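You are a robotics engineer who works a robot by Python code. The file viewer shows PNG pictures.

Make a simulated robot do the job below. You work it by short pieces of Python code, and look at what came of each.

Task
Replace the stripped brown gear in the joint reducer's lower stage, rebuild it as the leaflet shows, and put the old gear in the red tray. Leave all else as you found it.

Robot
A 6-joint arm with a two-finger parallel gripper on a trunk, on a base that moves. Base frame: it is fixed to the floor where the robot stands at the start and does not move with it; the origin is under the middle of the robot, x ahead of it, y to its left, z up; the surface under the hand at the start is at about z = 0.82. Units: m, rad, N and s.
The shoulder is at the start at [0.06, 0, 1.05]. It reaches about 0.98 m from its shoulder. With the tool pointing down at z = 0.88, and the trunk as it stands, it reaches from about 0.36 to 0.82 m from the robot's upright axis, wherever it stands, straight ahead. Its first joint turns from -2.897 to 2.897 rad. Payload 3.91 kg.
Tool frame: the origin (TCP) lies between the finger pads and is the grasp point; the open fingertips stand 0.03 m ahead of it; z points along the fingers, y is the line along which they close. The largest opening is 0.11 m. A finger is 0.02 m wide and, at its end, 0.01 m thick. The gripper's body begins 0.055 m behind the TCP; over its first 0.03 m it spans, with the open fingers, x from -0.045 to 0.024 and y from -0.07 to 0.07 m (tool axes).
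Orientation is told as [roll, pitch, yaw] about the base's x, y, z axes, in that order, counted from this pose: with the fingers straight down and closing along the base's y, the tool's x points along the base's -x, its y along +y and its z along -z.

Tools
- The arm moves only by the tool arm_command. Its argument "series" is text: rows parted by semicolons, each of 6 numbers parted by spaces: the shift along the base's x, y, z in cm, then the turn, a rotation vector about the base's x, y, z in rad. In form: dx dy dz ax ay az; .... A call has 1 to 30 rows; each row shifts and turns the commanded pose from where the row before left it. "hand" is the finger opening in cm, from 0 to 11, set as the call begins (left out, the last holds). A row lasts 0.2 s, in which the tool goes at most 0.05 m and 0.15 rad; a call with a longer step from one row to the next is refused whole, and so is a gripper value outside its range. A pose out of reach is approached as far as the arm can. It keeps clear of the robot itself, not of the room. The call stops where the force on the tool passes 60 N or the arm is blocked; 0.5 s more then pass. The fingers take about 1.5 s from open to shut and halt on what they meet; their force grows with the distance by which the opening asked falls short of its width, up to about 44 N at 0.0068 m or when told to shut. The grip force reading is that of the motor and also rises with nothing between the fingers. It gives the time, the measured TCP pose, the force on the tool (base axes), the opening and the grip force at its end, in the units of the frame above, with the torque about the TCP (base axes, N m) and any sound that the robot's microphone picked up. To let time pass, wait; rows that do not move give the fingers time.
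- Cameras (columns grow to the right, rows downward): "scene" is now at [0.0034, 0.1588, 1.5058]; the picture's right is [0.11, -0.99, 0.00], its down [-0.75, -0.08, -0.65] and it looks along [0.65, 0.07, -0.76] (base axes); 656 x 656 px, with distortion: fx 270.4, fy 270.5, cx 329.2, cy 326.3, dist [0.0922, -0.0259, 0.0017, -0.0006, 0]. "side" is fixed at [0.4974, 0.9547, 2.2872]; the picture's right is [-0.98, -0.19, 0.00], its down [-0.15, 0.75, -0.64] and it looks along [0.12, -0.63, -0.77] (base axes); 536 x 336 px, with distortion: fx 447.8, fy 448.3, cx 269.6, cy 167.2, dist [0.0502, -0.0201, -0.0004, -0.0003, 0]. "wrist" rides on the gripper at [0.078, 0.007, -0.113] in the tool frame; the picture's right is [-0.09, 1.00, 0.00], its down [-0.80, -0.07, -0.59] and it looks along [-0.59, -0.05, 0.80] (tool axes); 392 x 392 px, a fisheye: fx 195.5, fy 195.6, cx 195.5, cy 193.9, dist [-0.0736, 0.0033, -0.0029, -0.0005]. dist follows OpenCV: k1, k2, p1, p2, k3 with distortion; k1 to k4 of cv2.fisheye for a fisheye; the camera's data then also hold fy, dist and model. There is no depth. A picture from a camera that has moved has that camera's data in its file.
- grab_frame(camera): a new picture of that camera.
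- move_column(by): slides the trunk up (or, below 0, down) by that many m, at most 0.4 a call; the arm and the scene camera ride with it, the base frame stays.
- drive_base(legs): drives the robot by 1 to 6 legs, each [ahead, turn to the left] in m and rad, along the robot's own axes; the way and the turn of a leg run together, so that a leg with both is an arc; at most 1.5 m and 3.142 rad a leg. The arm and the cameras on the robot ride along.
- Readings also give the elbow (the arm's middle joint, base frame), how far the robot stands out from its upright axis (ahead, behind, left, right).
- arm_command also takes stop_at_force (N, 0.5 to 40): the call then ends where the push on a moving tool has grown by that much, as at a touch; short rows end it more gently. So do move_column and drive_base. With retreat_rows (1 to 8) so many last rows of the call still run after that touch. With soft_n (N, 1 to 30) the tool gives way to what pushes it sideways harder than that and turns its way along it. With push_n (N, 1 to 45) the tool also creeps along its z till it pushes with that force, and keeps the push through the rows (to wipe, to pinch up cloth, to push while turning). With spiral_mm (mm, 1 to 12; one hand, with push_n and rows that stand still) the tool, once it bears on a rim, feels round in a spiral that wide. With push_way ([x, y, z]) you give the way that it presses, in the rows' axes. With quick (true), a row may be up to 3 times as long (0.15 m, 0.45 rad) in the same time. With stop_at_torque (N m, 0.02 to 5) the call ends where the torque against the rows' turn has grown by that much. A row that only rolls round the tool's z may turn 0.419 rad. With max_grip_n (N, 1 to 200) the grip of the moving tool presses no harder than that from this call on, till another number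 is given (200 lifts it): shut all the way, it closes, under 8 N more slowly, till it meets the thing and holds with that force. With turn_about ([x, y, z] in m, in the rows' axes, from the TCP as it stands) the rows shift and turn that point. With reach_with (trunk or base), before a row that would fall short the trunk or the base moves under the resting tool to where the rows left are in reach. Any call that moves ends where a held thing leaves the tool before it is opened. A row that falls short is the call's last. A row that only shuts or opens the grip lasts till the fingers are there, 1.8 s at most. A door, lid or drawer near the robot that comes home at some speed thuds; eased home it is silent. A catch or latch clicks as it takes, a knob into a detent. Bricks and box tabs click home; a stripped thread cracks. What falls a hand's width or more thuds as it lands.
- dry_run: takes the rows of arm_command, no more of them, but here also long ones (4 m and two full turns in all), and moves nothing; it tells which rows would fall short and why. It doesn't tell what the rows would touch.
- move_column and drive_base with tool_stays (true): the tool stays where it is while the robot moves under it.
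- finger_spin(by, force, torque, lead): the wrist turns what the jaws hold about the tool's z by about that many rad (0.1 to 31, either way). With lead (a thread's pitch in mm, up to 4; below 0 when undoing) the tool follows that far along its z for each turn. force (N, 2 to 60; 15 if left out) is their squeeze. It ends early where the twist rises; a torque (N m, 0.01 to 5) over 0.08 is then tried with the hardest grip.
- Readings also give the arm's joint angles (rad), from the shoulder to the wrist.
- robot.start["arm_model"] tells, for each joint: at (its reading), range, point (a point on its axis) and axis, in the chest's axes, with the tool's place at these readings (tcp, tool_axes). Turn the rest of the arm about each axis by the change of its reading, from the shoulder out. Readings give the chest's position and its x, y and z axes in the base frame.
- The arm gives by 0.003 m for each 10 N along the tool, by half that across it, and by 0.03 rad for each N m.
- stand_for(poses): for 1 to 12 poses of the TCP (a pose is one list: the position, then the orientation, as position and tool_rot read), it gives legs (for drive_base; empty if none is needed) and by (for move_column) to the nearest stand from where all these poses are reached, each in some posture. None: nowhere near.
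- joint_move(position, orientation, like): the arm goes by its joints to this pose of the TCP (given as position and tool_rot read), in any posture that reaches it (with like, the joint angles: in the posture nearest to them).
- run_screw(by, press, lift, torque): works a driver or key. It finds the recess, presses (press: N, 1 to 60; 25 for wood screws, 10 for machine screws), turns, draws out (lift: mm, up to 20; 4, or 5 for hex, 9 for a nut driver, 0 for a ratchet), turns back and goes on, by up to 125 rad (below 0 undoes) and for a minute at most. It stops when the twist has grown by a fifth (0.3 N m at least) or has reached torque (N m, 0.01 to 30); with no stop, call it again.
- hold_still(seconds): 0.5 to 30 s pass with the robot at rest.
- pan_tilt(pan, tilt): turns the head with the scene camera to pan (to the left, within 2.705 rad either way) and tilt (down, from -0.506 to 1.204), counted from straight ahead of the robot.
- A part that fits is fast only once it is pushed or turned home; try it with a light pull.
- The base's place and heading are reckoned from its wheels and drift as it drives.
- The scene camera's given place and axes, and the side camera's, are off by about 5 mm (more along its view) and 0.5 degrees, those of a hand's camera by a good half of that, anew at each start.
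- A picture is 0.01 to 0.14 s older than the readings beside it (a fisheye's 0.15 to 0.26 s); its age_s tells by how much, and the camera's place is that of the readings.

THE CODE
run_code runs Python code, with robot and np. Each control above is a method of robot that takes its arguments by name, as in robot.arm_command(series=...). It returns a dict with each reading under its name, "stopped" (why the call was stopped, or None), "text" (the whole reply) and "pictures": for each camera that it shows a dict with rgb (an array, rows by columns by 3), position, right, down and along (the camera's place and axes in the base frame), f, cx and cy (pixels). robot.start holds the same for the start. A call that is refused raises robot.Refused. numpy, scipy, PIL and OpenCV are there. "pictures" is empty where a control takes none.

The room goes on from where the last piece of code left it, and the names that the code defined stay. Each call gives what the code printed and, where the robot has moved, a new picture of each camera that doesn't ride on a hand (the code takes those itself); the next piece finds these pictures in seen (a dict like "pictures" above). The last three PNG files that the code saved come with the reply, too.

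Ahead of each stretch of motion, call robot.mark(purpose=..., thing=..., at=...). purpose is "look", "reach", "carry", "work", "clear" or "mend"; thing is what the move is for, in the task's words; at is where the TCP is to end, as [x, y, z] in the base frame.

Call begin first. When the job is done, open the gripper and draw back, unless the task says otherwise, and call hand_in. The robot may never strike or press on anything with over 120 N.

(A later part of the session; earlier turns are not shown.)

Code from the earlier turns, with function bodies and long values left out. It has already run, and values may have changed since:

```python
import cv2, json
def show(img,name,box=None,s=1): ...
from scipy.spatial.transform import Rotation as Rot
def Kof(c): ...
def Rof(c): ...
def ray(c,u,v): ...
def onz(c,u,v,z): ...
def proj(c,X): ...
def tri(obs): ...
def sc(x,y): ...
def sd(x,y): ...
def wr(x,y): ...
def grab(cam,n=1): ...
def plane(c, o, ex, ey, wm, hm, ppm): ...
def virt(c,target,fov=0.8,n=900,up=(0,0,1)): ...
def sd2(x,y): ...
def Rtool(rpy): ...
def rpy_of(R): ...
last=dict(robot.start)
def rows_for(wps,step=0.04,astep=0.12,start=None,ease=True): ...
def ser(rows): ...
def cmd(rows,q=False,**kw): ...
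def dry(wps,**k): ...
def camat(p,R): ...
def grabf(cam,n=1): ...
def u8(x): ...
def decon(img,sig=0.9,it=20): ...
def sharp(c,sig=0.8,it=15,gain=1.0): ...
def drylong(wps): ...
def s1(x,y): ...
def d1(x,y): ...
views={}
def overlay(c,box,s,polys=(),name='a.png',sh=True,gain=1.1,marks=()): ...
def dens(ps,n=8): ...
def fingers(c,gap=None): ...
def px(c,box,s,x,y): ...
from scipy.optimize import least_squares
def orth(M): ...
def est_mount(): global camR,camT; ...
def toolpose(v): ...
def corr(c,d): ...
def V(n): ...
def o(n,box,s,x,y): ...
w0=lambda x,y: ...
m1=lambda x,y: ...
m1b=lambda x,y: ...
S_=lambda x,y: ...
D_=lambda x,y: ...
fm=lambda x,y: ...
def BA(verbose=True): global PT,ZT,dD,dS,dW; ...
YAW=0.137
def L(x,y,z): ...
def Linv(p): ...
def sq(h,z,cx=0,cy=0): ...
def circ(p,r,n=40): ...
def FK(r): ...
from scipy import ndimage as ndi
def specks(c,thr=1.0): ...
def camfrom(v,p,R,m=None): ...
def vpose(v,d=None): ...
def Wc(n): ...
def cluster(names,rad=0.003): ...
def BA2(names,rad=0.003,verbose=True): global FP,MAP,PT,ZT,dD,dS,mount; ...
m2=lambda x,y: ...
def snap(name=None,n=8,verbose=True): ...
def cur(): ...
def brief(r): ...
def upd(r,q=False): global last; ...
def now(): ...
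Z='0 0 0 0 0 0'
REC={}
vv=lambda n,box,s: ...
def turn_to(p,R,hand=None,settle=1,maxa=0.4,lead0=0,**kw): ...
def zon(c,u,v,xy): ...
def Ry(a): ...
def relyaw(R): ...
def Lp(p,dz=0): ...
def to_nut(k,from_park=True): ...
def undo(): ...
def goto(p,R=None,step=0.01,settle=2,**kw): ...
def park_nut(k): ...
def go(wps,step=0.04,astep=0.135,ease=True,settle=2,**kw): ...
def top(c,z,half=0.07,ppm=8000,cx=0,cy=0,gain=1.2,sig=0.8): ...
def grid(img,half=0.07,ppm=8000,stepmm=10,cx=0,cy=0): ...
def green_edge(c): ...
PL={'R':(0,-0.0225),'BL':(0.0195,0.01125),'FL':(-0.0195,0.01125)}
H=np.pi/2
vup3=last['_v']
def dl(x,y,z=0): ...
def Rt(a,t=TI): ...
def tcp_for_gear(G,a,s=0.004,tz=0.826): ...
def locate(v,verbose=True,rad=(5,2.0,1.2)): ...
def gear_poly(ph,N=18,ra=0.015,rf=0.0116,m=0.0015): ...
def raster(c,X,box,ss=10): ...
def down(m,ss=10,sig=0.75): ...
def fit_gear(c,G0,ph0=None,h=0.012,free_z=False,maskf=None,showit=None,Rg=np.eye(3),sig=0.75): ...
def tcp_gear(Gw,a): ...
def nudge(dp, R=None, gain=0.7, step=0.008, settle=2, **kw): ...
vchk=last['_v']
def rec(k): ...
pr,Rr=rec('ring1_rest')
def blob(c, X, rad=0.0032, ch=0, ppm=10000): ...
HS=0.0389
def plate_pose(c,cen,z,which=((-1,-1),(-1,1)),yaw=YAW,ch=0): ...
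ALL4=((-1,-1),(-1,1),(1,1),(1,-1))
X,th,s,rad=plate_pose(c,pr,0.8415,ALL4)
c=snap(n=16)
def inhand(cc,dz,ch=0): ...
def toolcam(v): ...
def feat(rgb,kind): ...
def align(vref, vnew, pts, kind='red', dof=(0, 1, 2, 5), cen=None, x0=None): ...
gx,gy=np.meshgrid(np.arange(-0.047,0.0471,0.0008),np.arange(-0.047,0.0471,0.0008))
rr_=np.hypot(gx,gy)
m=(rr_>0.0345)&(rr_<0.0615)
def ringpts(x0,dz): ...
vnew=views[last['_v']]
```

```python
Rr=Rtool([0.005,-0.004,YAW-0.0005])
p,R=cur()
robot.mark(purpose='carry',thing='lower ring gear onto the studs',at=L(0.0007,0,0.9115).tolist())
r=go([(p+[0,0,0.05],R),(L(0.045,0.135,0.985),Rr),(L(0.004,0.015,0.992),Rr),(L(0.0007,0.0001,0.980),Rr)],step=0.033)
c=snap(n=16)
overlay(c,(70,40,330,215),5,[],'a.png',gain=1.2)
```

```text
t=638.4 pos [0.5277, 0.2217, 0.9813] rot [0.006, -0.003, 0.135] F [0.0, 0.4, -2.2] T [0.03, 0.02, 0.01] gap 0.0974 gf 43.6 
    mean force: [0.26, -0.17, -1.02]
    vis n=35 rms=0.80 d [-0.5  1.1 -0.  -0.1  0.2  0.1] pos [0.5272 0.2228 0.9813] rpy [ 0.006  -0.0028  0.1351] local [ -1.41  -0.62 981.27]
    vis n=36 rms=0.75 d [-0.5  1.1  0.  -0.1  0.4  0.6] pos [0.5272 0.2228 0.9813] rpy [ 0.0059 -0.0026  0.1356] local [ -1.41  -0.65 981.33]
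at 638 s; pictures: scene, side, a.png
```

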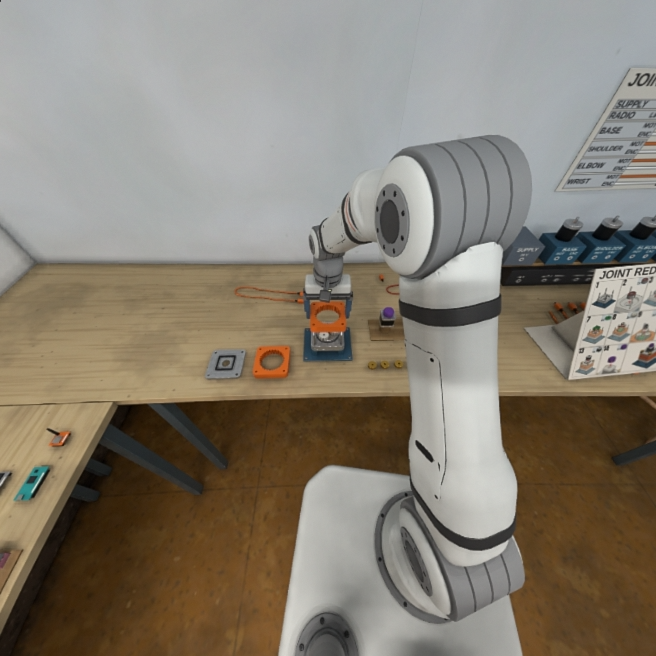

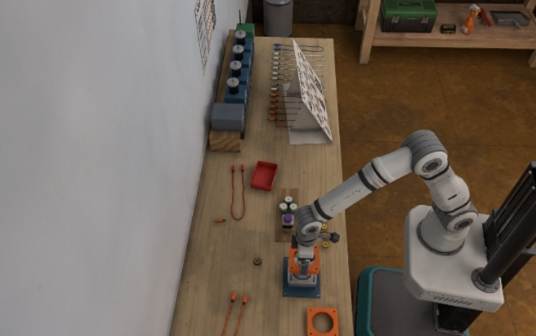

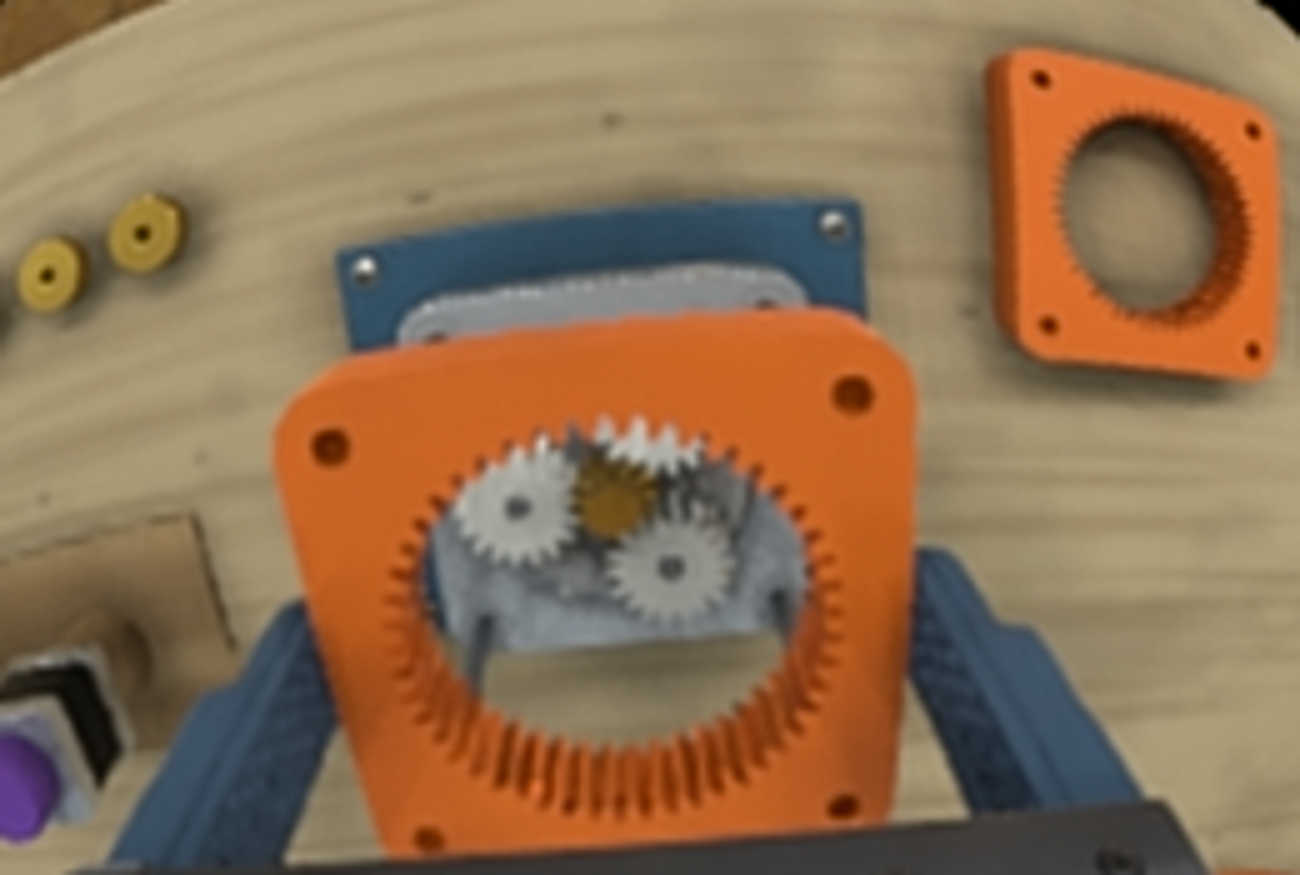

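```python
p,R=cur()
r=nudge(L(0.0007,0.0001,0.9745)-p,Rr,gain=0.72,step=0.004)
```

```text
t=639.3 pos [0.5292, 0.2223, 0.9734] rot [0.004, -0.002, 0.135] F [0.6, 0.2, -2.1] T [0.02, 0.02, -0.02] gap 0.0974 gf 43.6 
    mean force: [-0.03, 0.16, -1.59]
    vis n=36 rms=0.90 d [-0.4  0.1  0.5  1.1  0.  -0.3] pos [0.5288 0.2224 0.9739] rpy [ 0.0051 -0.0021  0.1347] local [  0.11  -1.25 973.92]
at 639 s; pictures: scene, side
```

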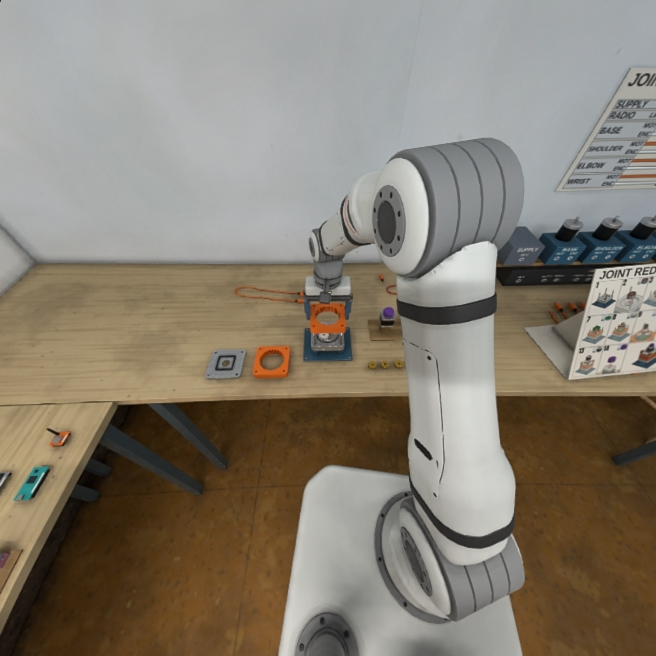

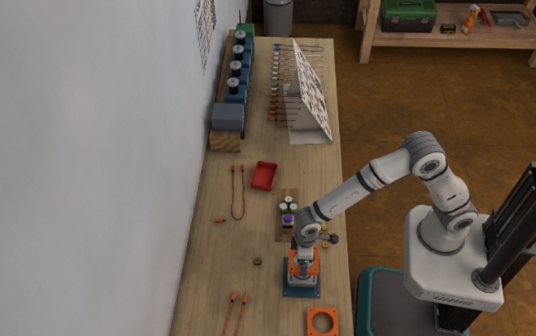

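```python
robot.mark(purpose='work',thing='lower ring gear: slide it down the studs',at=L(0.0007,0,0.9115).tolist())
rows=np.vstack([np.r_[dl(0.0004,0.0011,-0.0005),0,0,0]]+[[0,0,-0.15,0,0,0]]*4+[[0,0,-0.3,0,0,0]]*3+[np.zeros(6)]*2)
r=cmd(rows,stop_at_force=5)
```

```text
t=641.6 pos [0.529, 0.224, 0.9582] rot [-0.003, -0.002, 0.136] F [0.8, 0.5, -0.6] T [-0.02, 0.01, -0.02] gap 0.0974 gf 44.1 
    mean force: [-0.09, -0.09, -1.5]
    vis n=36 rms=0.83 d [ 0.2  0.1  1.2 -0.3  0.5 -0.7] pos [0.5292 0.2241 0.9594] rpy [-0.0032 -0.0015  0.1353] local [  0.79   0.37 959.45]
at 642 s; pictures: scene, side
```

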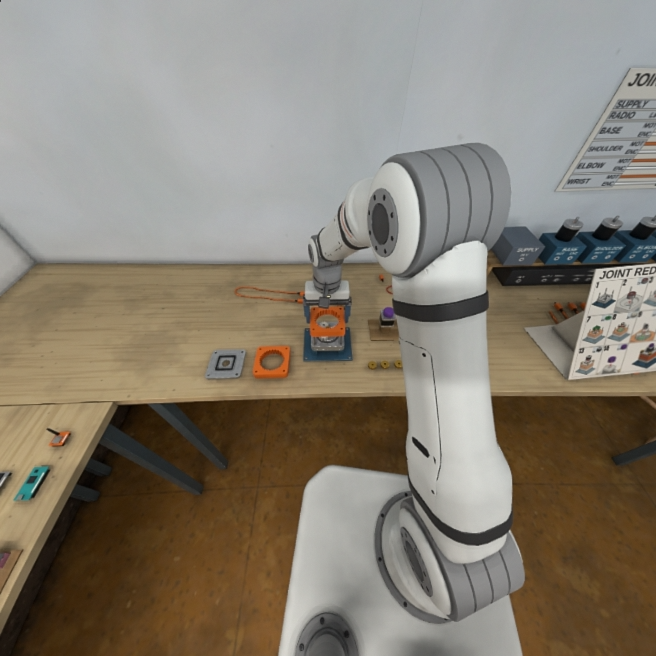

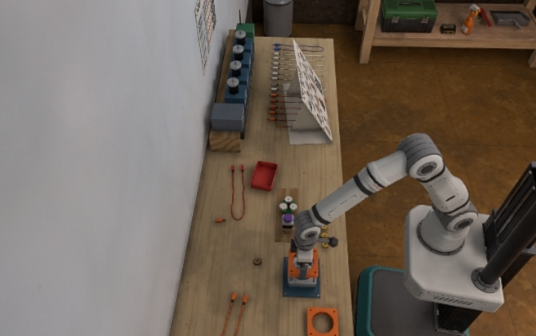

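```python
rows=np.vstack([[0,0,-0.45,0,0,0]]*5+[[0,0,-0.25,0,0,0]]*4+[[0,0,-0.3,0,0,0]]*3+[[0,0,-0.2,0,0,0]]*6)
r=cmd(rows,stop_at_force=6)
c=snap(n=16)
overlay(c,(70,40,330,215),5,[],'a.png',gain=1.2)
```

```text
t=645.6 pos [0.5303, 0.2242, 0.9107] rot [0.002, -0.008, 0.136] F [-0.7, -0.3, 0.9] T [0.06, 0.03, -0.04] gap 0.0974 gf 43.3 STOP:stopped in row 18: the force on the tool changed by as much as was asked; the commanded pose now lies on the row's line, as far along as the tool got
    stopped in row 18: the force on the tool changed by as much as was asked; the commanded pose now lies on the row's line, as far along as the tool got
    vis n=25 rms=0.74 d [-0.8 -0.6  1.4 -1.8  0.8  0.1] pos [0.5295 0.2236 0.9121] rpy [ 0.0003 -0.007   0.1361] local [  1.02  -0.15 912.13]
    vis n=25 rms=0.65 d [-0.8 -0.6  1.3 -1.9  0.5 -0. ] pos [0.5295 0.2236 0.912 ] rpy [ 0.0002 -0.0072  0.136 ] local [  1.02  -0.15 912.05]
at 646 s; pictures: scene, side, a.png
```

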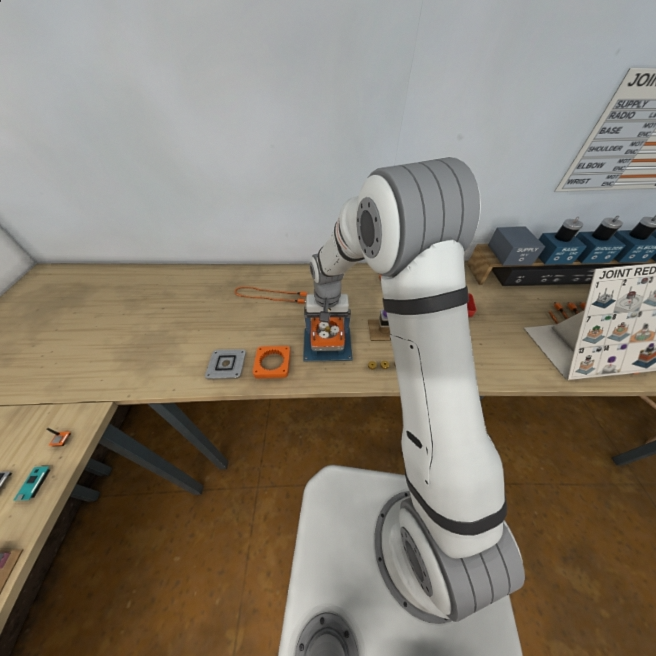

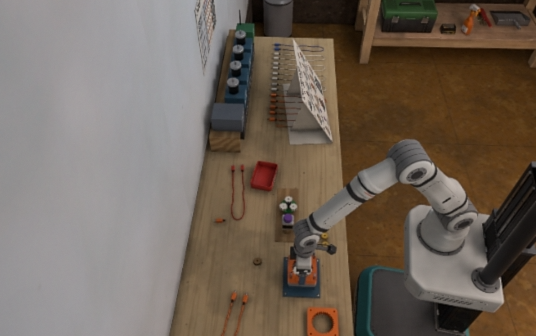

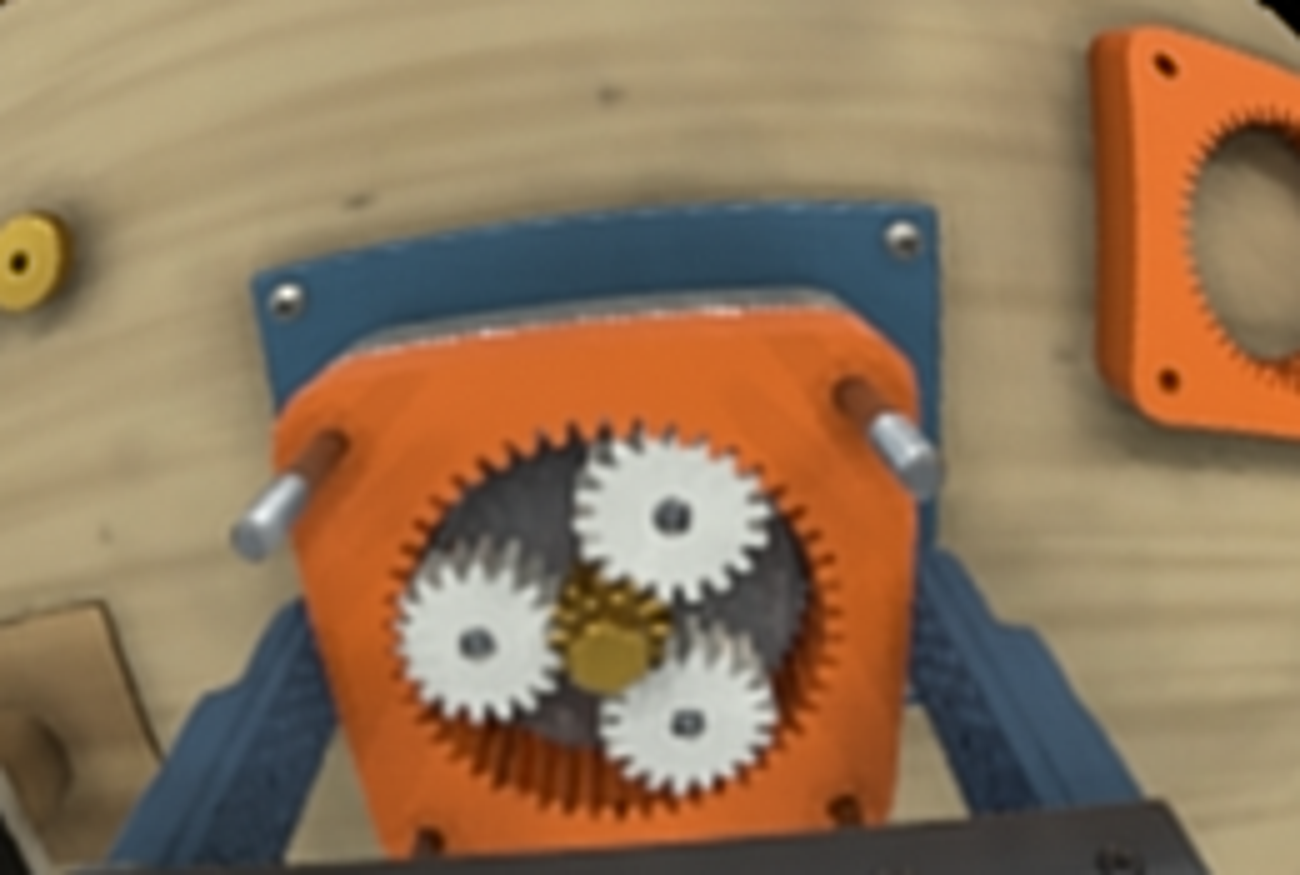

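```python
r=cmd('0 0 -0.1 0 0 0;0 0 -0.1 0 0 0;'+Z)
robot.mark(purpose='clear',thing='lower ring gear',at=L(0,0,0.975).tolist())
r=cmd('0 0 0.1 0 0 0;0 0 0.1 0 0 0;'+Z+';'+Z,hand=11)
c=snap(n=16); vr1=last['_v']
vold=[n for n in views if 'r' in views[n] and abs(views[n]['r']['time_s']-592.1)<0.11][0]
a=top(Wc(vold),0.8925,0.06,6000); b=top(c,0.8925,0.06,6000)
show(np.hstack([grid(a,0.06,6000),grid(b,0.06,6000)]),'a.png')
```

```text
t=646.4 pos [0.5304, 0.224, 0.9105] rot [0.006, -0.006, 0.134] F [-2.0, -0.1, 6.5] T [0.21, -0.21, 0.09] gap 0.0974 gf 43.8 
    vis n=24 rms=0.72 d [-0.8 -0.4  1.5 -0.5 -0.   2.5] pos [0.5296 0.2236 0.912 ] rpy [ 0.0055 -0.006   0.1365] local [  1.12  -0.19 911.98]
t=647.3 pos [0.5301, 0.2241, 0.9104] rot [-0.005, 0.002, 0.137] F [0.8, -0.1, -0.1] T [-0.03, 0.03, 0.03] gap 0.1098 gf 0.0 
    mean force: [-0.08, -0.09, -0.04]
    vis n=26 rms=0.75 d [-1.3 -0.7  1.5  0.8  0.1 -1. ] pos [0.5288 0.2234 0.9119] rpy [-0.0042  0.002   0.136 ] local [  0.34  -0.21 911.85]
    vis n=26 rms=0.69 d [-1.3 -0.7  1.3  0.7  0.  -1. ] pos [0.5288 0.2234 0.9117] rpy [-0.0043  0.0019  0.136 ] local [  0.31  -0.27 911.74]
at 647 s; pictures: scene, side, a.png
```

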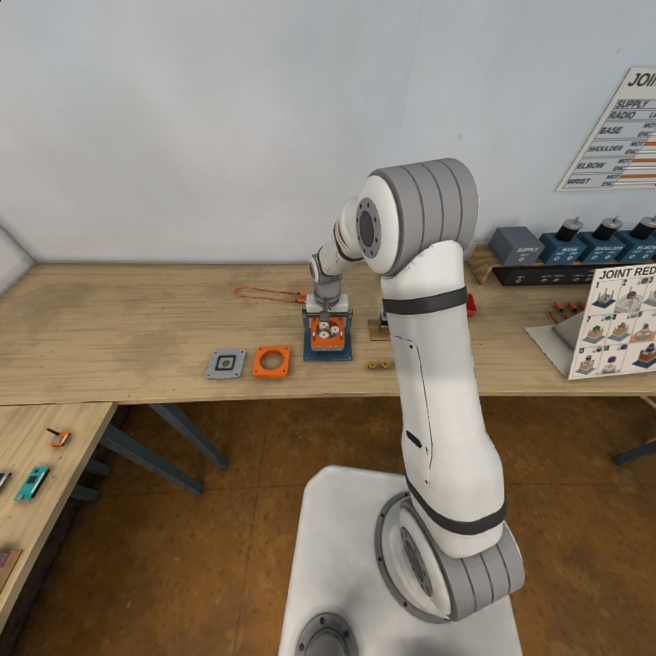

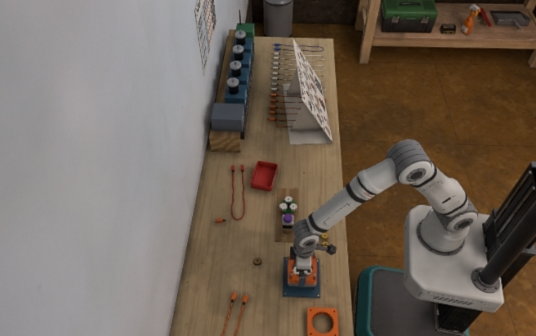

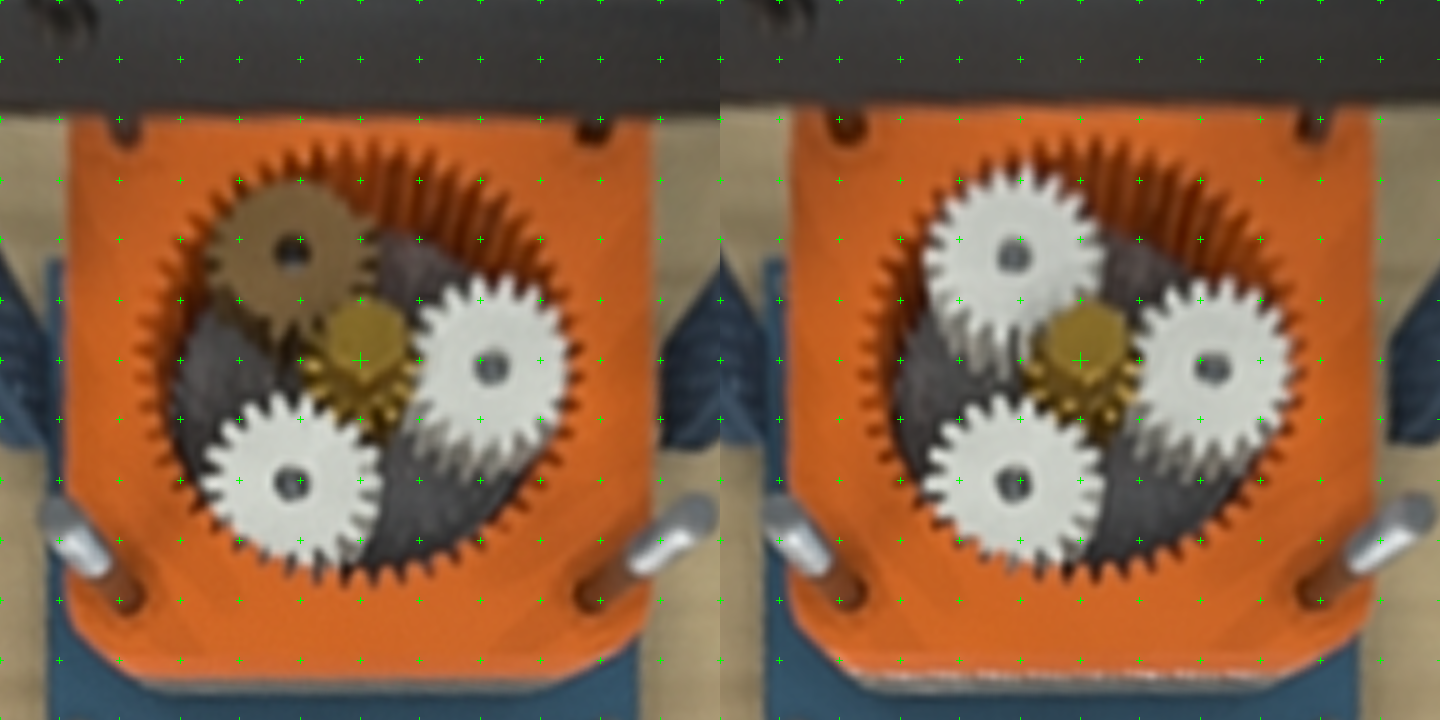

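```python
for n in (vold,vr1,vchk,vup3):
    cc=Wc(n); z=0.912 if n==vup3 else 0.891
    out={}
    for k in PL:
        X,rad=blob(cc,L(*PL[k],z),rad=0.003,ch=0); out[k]=np.round(Linv(X)[:2]*1000,2),round(rad*1000,2)
    print(n,out)
overlay(Wc(vr1),(140,115,240,205),14,[],'a.png',gain=1.1)
show(grid(top(Wc(vr1),0.891,0.04,14000),0.04,14000),'b.png')
```

```text
v74 {'R': (array([ -0.45, -22.26]), np.float64(2.82)), 'BL': (array([19.33, 11.43]), np.float64(2.7)), 'FL': (array([-19.99,  11.48]), np.float64(2.9))}
v117 {'R': (array([ -0.56, -22.43]), np.float64(2.77)), 'BL': (array([18.36, 11.03]), np.float64(2.77)), 'FL': (array([-20.09,  11.11]), np.float64(2.89))}
v104 {'R': (array([ -0.55, -22.53]), np.float64(2.65)), 'BL': (array([18.63, 11.17]), np.float64(2.7)), 'FL': (array([-20.13,  11.03]), np.float64(2.79))}
v63 {'R': (array([ -0.17, -22.18]), np.float64(3.01)), 'BL': (array([19.25, 11.67]), np.float64(2.73)), 'FL': (array([-19.76,  11.25]), np.float64(3.07))}
at 647 s; pictures: a.png, b.png
```

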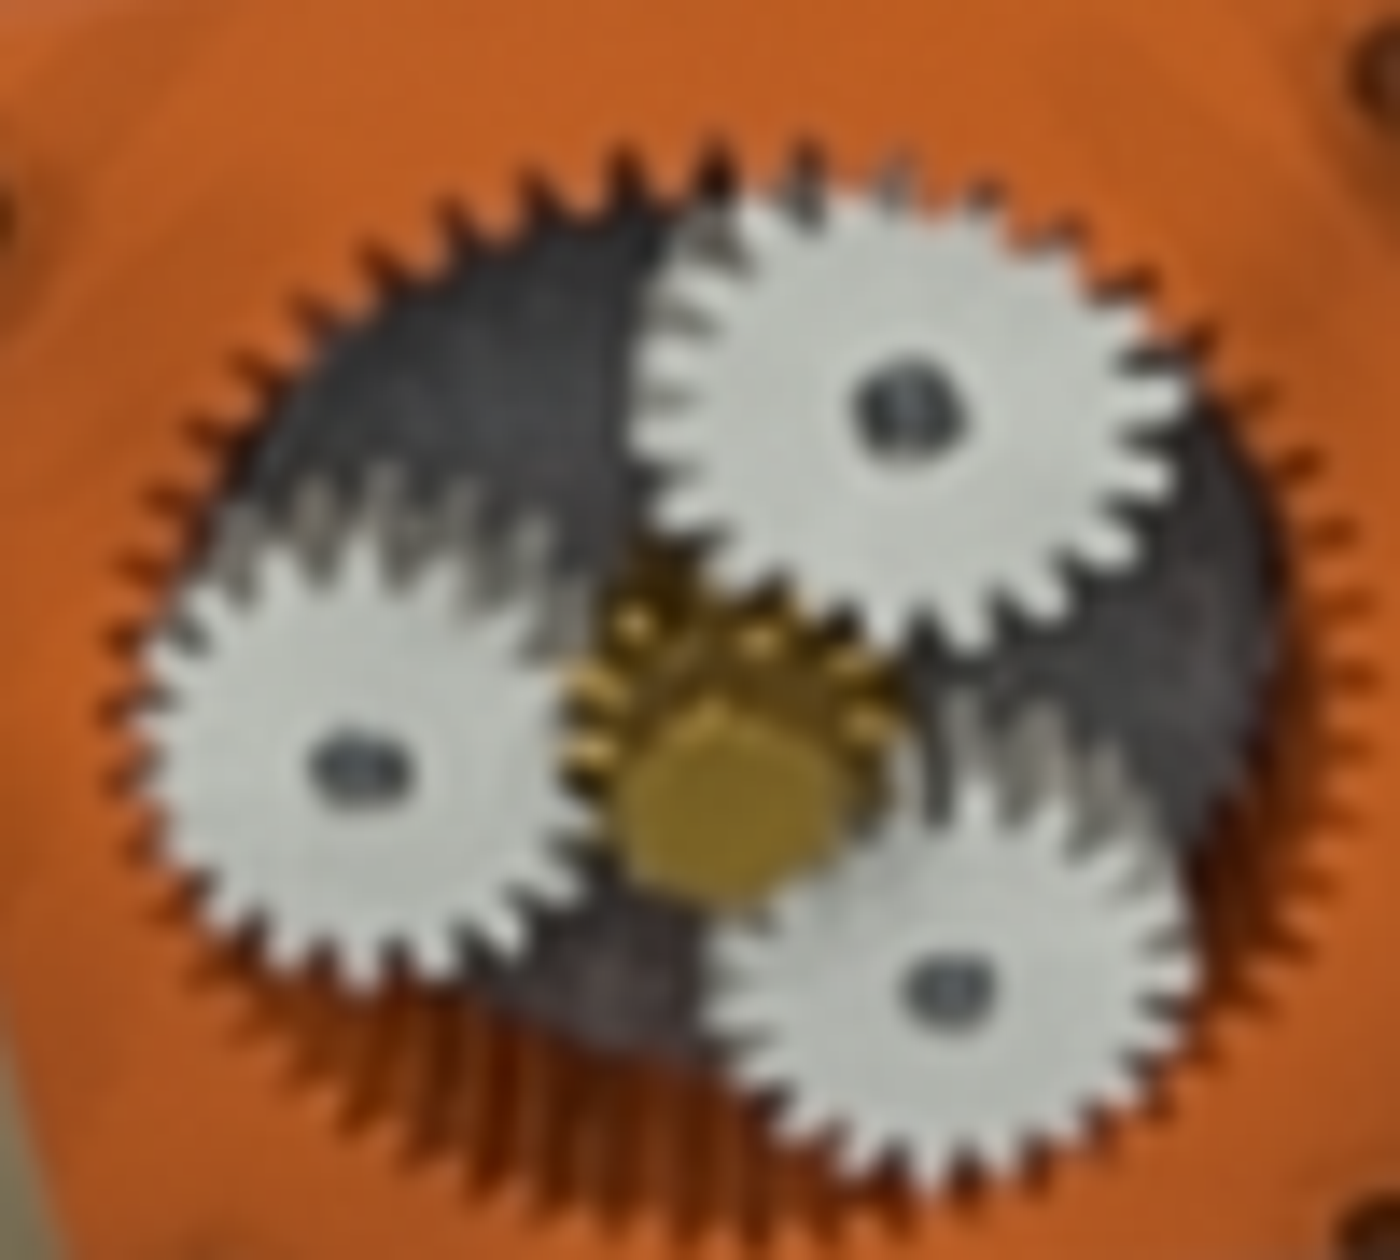

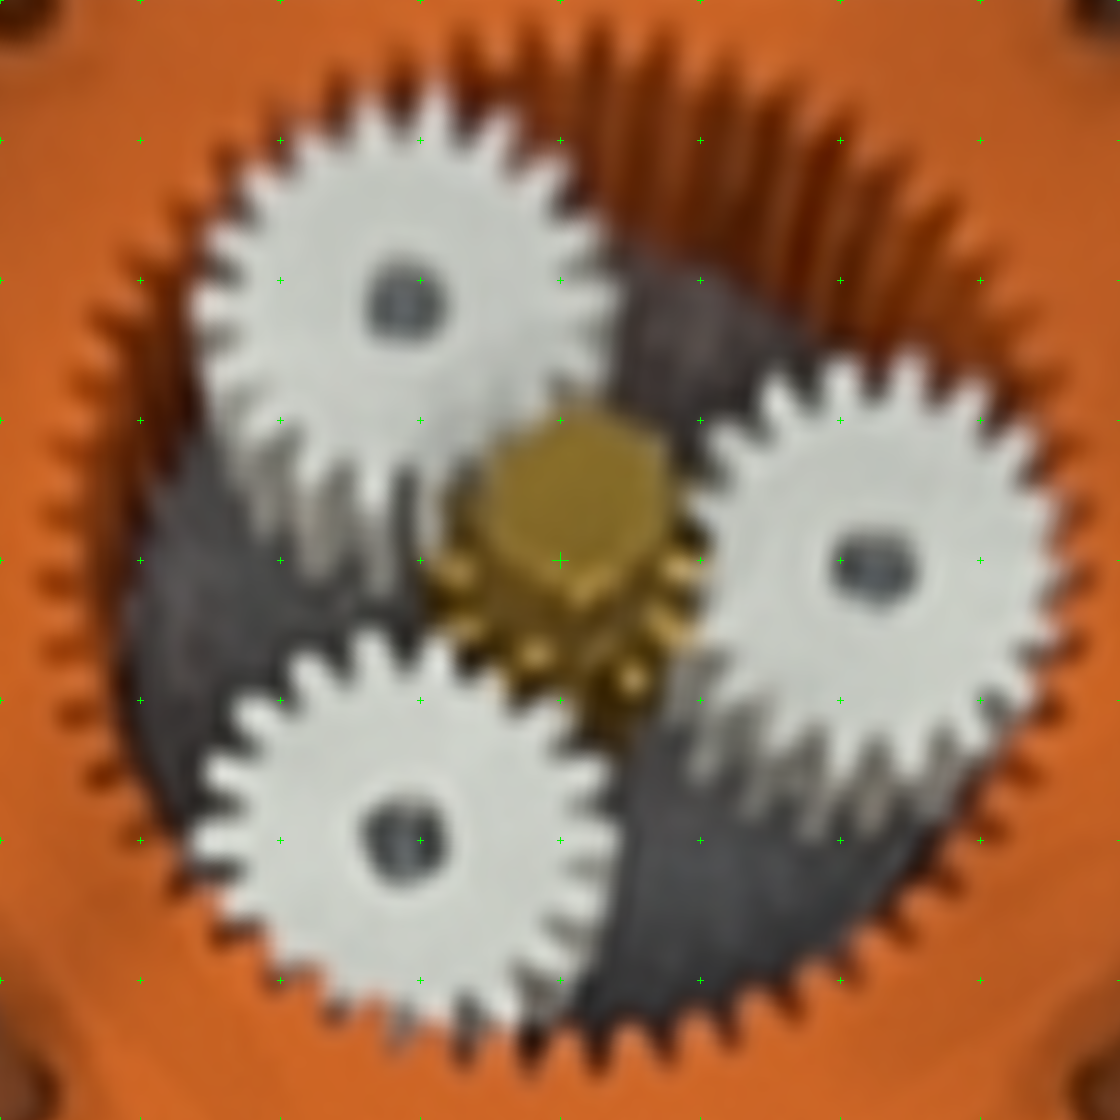

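```python
pc,Rc=rec('car_rest')
p,R=cur()
robot.mark(purpose='reach',thing='green carrier with the upper gears',at=pc.tolist())
r=go([(p+[0,0,0.06],R)],step=0.03,settle=0,ease=False,q=True)
r=go([(L(0.005,-0.05,0.988),Ry(0.3)),(L(0.05,-0.27,0.97),Ry(1.42)),(pc+[0,0,0.06],Ry(H)),(pc+[0,0,0.028],Ry(H))],step=0.033,hand=8.0)
c=snap(n=16)
def car_pose(cc,cen,z):
    A=[];B=[]
    for k,(x,y) in PL.items():
        X,rad=blob(cc,np.r_[cen[:2],z]+L(x,y,0)-L(0,0,0),rad=0.003); A.append([x,y]); B.append(X[:2])
    A=np.array(A);B=np.array(B); a0=A-A.mean(0); b0=B-B.mean(0)
    th=np.arctan2(np.sum(a0[:,0]*b0[:,1]-a0[:,1]*b0[:,0]),np.sum(a0*b0)); s=np.sqrt((b0**2).sum()/(a0**2).sum())
    return np.r_[B.mean(0),z],th-YAW,s
cen=pc+dl(0,0.0095)/100
for n in (REC['car_rest'],REC['car_released'],last['_v']):
    X,th,s=car_pose(Wc(n),cen,0.8633); print(n,Linv(X)*1000,th,s,Linv(Wc(n)['tcp'])*1000)
overlay(c,(125,85,265,205),9,[],'a.png',gain=1.2)
```

```text
t=651.5 pos [0.6246, -0.0607, 0.904] rot [0.004, -0.005, 1.708] F [0.3, -0.1, 0.0] T [0.0, 0.02, 0.01] gap 0.0799 gf 0.1 
    mean force: [-0.4, -0.11, -0.14]
    vis n=8 rms=0.94 d [ 0.9 -0.5 -0.7  2.  -1.4  0.8] pos [ 0.6255 -0.0612  0.9033] rpy [ 0.0023 -0.0068  1.7088] local [  57.27 -295.4   903.32]
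    vis n=6 rms=1.06 d [ 1.  -0.5 -0.7  1.9 -1.1  0.9] pos [ 0.6256 -0.0612  0.9033] rpy [ 0.0026 -0.0068  1.7089] local [  57.29 -295.37  903.27]
v70 [  54.693  -284.3662  863.3   ] 0.0025295515609644326 0.999199874596287 [  54.7121 -293.74    875.4889]
v71 [  54.0983 -284.6501  863.3   ] -0.00032709400684677314 0.9961893007972545 [  54.7732 -293.7755  874.8214]
v120 [  54.053  -284.3525  863.3   ] 0.001273315759399457 0.9990319798194292 [  57.2918 -295.3662  903.274 ]
at 652 s; pictures: scene, side, a.png
```

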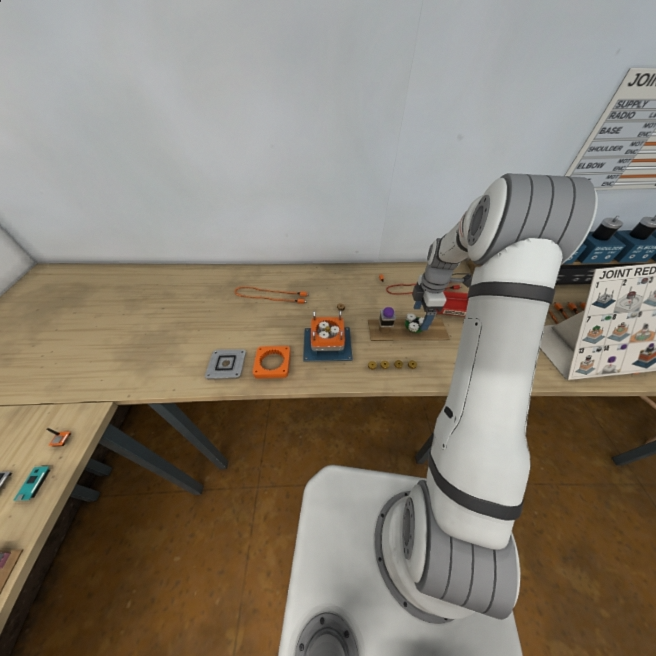

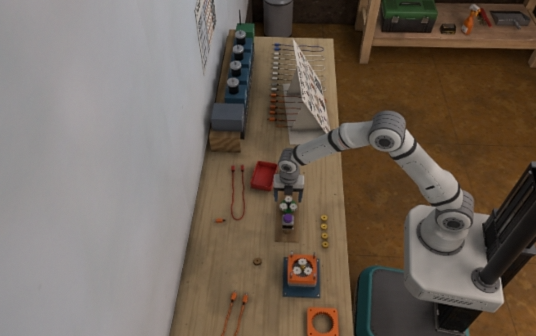

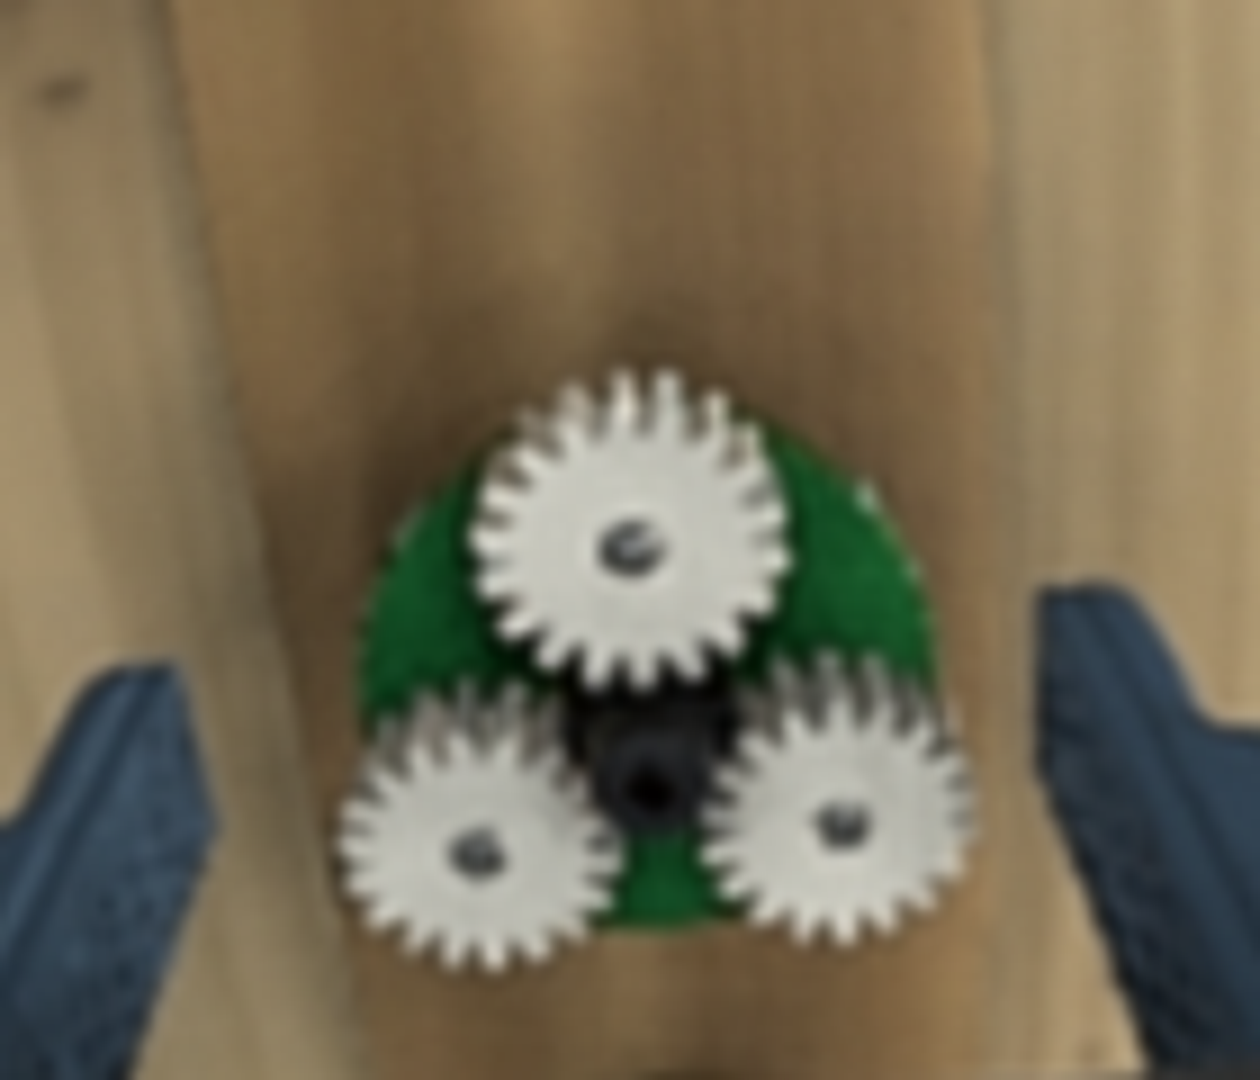

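```python
p,R=cur()
r=nudge(L(0.0541,-0.2937,0.8753)-p,Ry(H),gain=0.8,step=0.009)
c=snap(n=16)
X,th,s=car_pose(c,cen,0.8633); print(Linv(X)*1000,th,s,(Linv(X)-Linv(c['tcp']))*1000)
```

```text
t=652.8 pos [0.6215, -0.06, 0.8755] rot [0.004, 0.003, 1.709] F [-0.1, -0.6, 0.4] T [0.01, 0.03, 0.0] gap 0.0799 gf 0.1 
    mean force: [0.16, -0.07, 0.03]
    vis n=6 rms=0.98 d [ 0.7 -0.1  0.5  1.7  0.  -1.2] pos [ 0.6222 -0.0601  0.876 ] rpy [0.0038 0.0013 1.7078] local [  54.07 -293.86  875.96]
    vis n=8 rms=1.06 d [ 0.6 -0.1  0.5  1.7  0.1 -1.2] pos [ 0.6221 -0.0601  0.876 ] rpy [0.0038 0.0013 1.7078] local [  54.04 -293.85  876.  ]
[  53.9528 -284.5221  863.3   ] 0.003152934338686131 0.9958907455722834 [ -0.0917   9.3298 -12.6994]
at 653 s; pictures: scene, side
```

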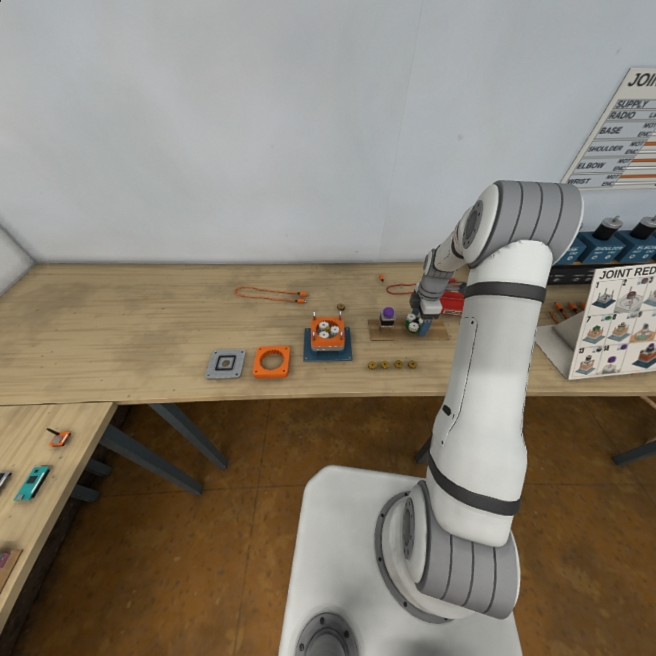

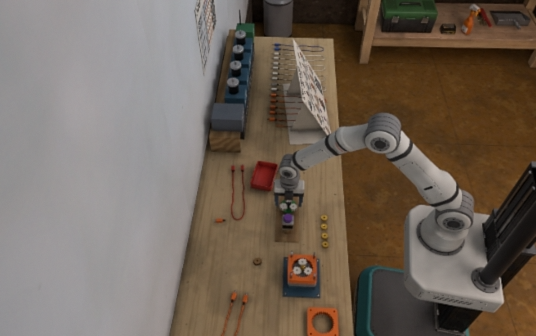

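```python
r=cmd(np.zeros((6,6)),hand=0,max_grip_n=28)
c=snap(n=16)
gx2,gy2=np.meshgrid(np.arange(-0.04,0.0401,0.0006),np.arange(-0.04,0.0401,0.0006))
def carpts():
    out=[]
    for x,y in PL.values():
        # local -> tool frame at a right-angle yaw
        cx,cy=-(y+0.0093),-x
        mm=np.hypot(gx2,gy2)<0.0155
        out.append(np.c_[gx2[mm]+cx,gy2[mm]+cy,np.full(mm.sum(),0.012)])
    return np.vstack(out)
for ref in ('car_rest','car_seat'):
    print(ref,align(views[REC[ref]],views[last['_v']],carpts(),kind='gray',cen=(-0.0093,0,0.012)))
overlay(c,(125,105,265,215),10,[],'a.png',gain=1.3)
```

```text
t=655.0 pos [0.6213, -0.0601, 0.8751] rot [0.002, 0.003, 1.709] F [-0.3, 0.0, -1.2] T [-0.02, 0.01, 0.02] gap 0.0632 gf 24.7 
    mean force: [-0.12, 0.01, -0.03]
    vis n=9 rms=1.06 d [ 0.8 -0.1  0.   1.5 -0.5 -0.7] pos [ 0.6221 -0.0602  0.8751] rpy [0.0012 0.0015 1.7083] local [  53.96 -293.9   875.1 ]
    vis n=8 rms=1.09 d [ 0.8 -0.1  0.1  1.6 -0.7 -0.8] pos [ 0.6221 -0.0602  0.8752] rpy [0.001  0.0015 1.7082] local [  53.95 -293.89  875.2 ]
car_rest (array([-0.0001,  0.0001, -0.0001,  0.    ,  0.    , -0.0015]), np.float64(0.9944955189565617), np.float64(0.0280288275497807))
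car_seat (array([-0.0001,  0.0001, -0.    ,  0.    ,  0.    , -0.0037]), np.float64(0.9966318316559913), np.float64(0.03540916885941589))
at 655 s; pictures: scene, side, a.png
```

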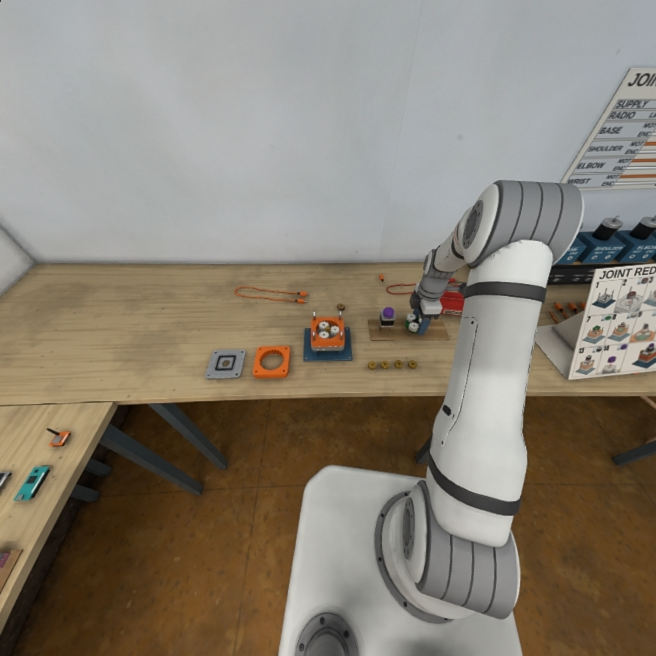

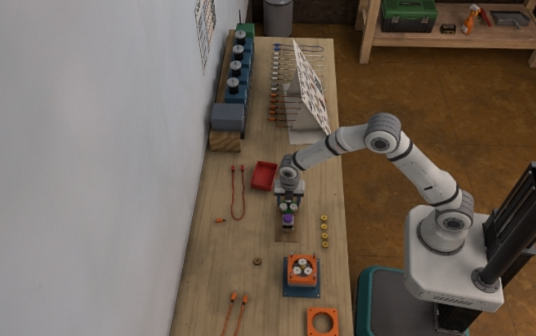

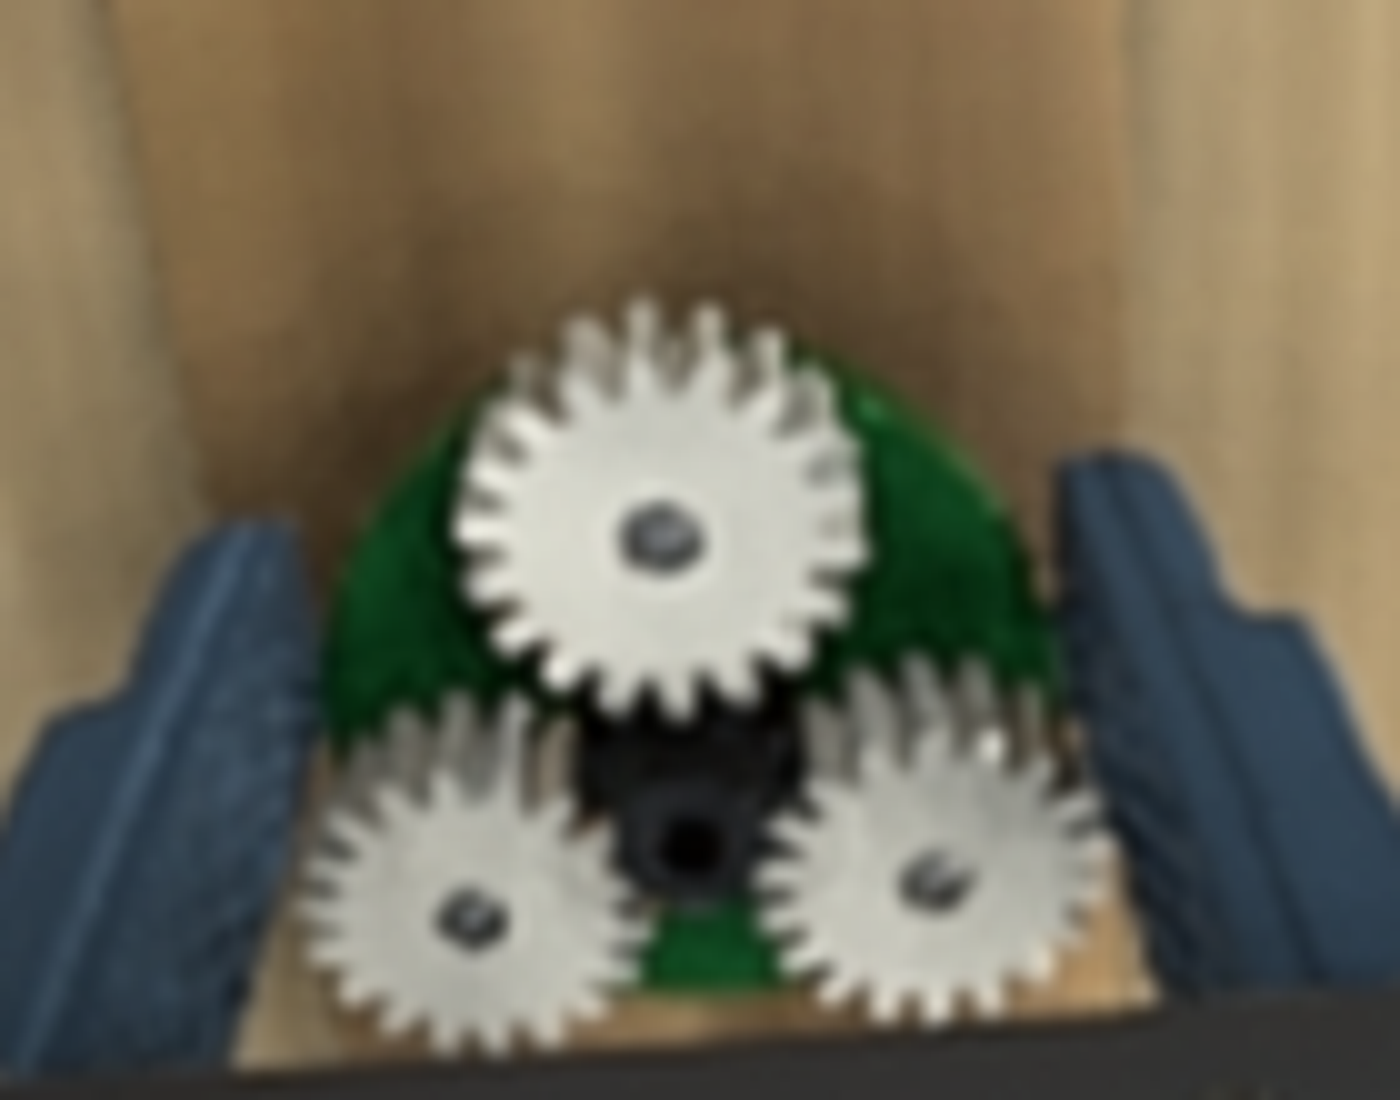

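```python
print(REC)
print(cur())
print(len(views))
```

```text
{'motor_seat': 'v1', 'motor_rest': 'v5', 'nut_FR': 'v21', 'nut_BR': 'v28', 'nut_BL': 'v35', 'nut_FL': 'v43', 'cover_seat': 'v47', 'cover_lift': 'v48', 'cover_rest': 'v50', 'ring2_seat': 'v55', 'ring2_lift': 'v56', 'ring2_rest': 'v58', 'car_seat': 'v65', 'car_lift': 'v66', 'car_rest': 'v70', 'car_released': 'v71', 'ring1_seat': 'v75', 'ring1_lift': 'v76', 'ring1_rest': 'v78', 'brown_seat': 'v84', 'brown_lift': 'v85', 'brown_rest': 'v87'}
(array([ 0.6221, -0.0602,  0.8752]), array([[ 0.137 , -0.9906, -0.0008],
       [-0.9906, -0.137 , -0.0016],
       [ 0.0015,  0.001 , -1.    ]]))
128
at 655 s; pictures: none, as the robot has not moved
```

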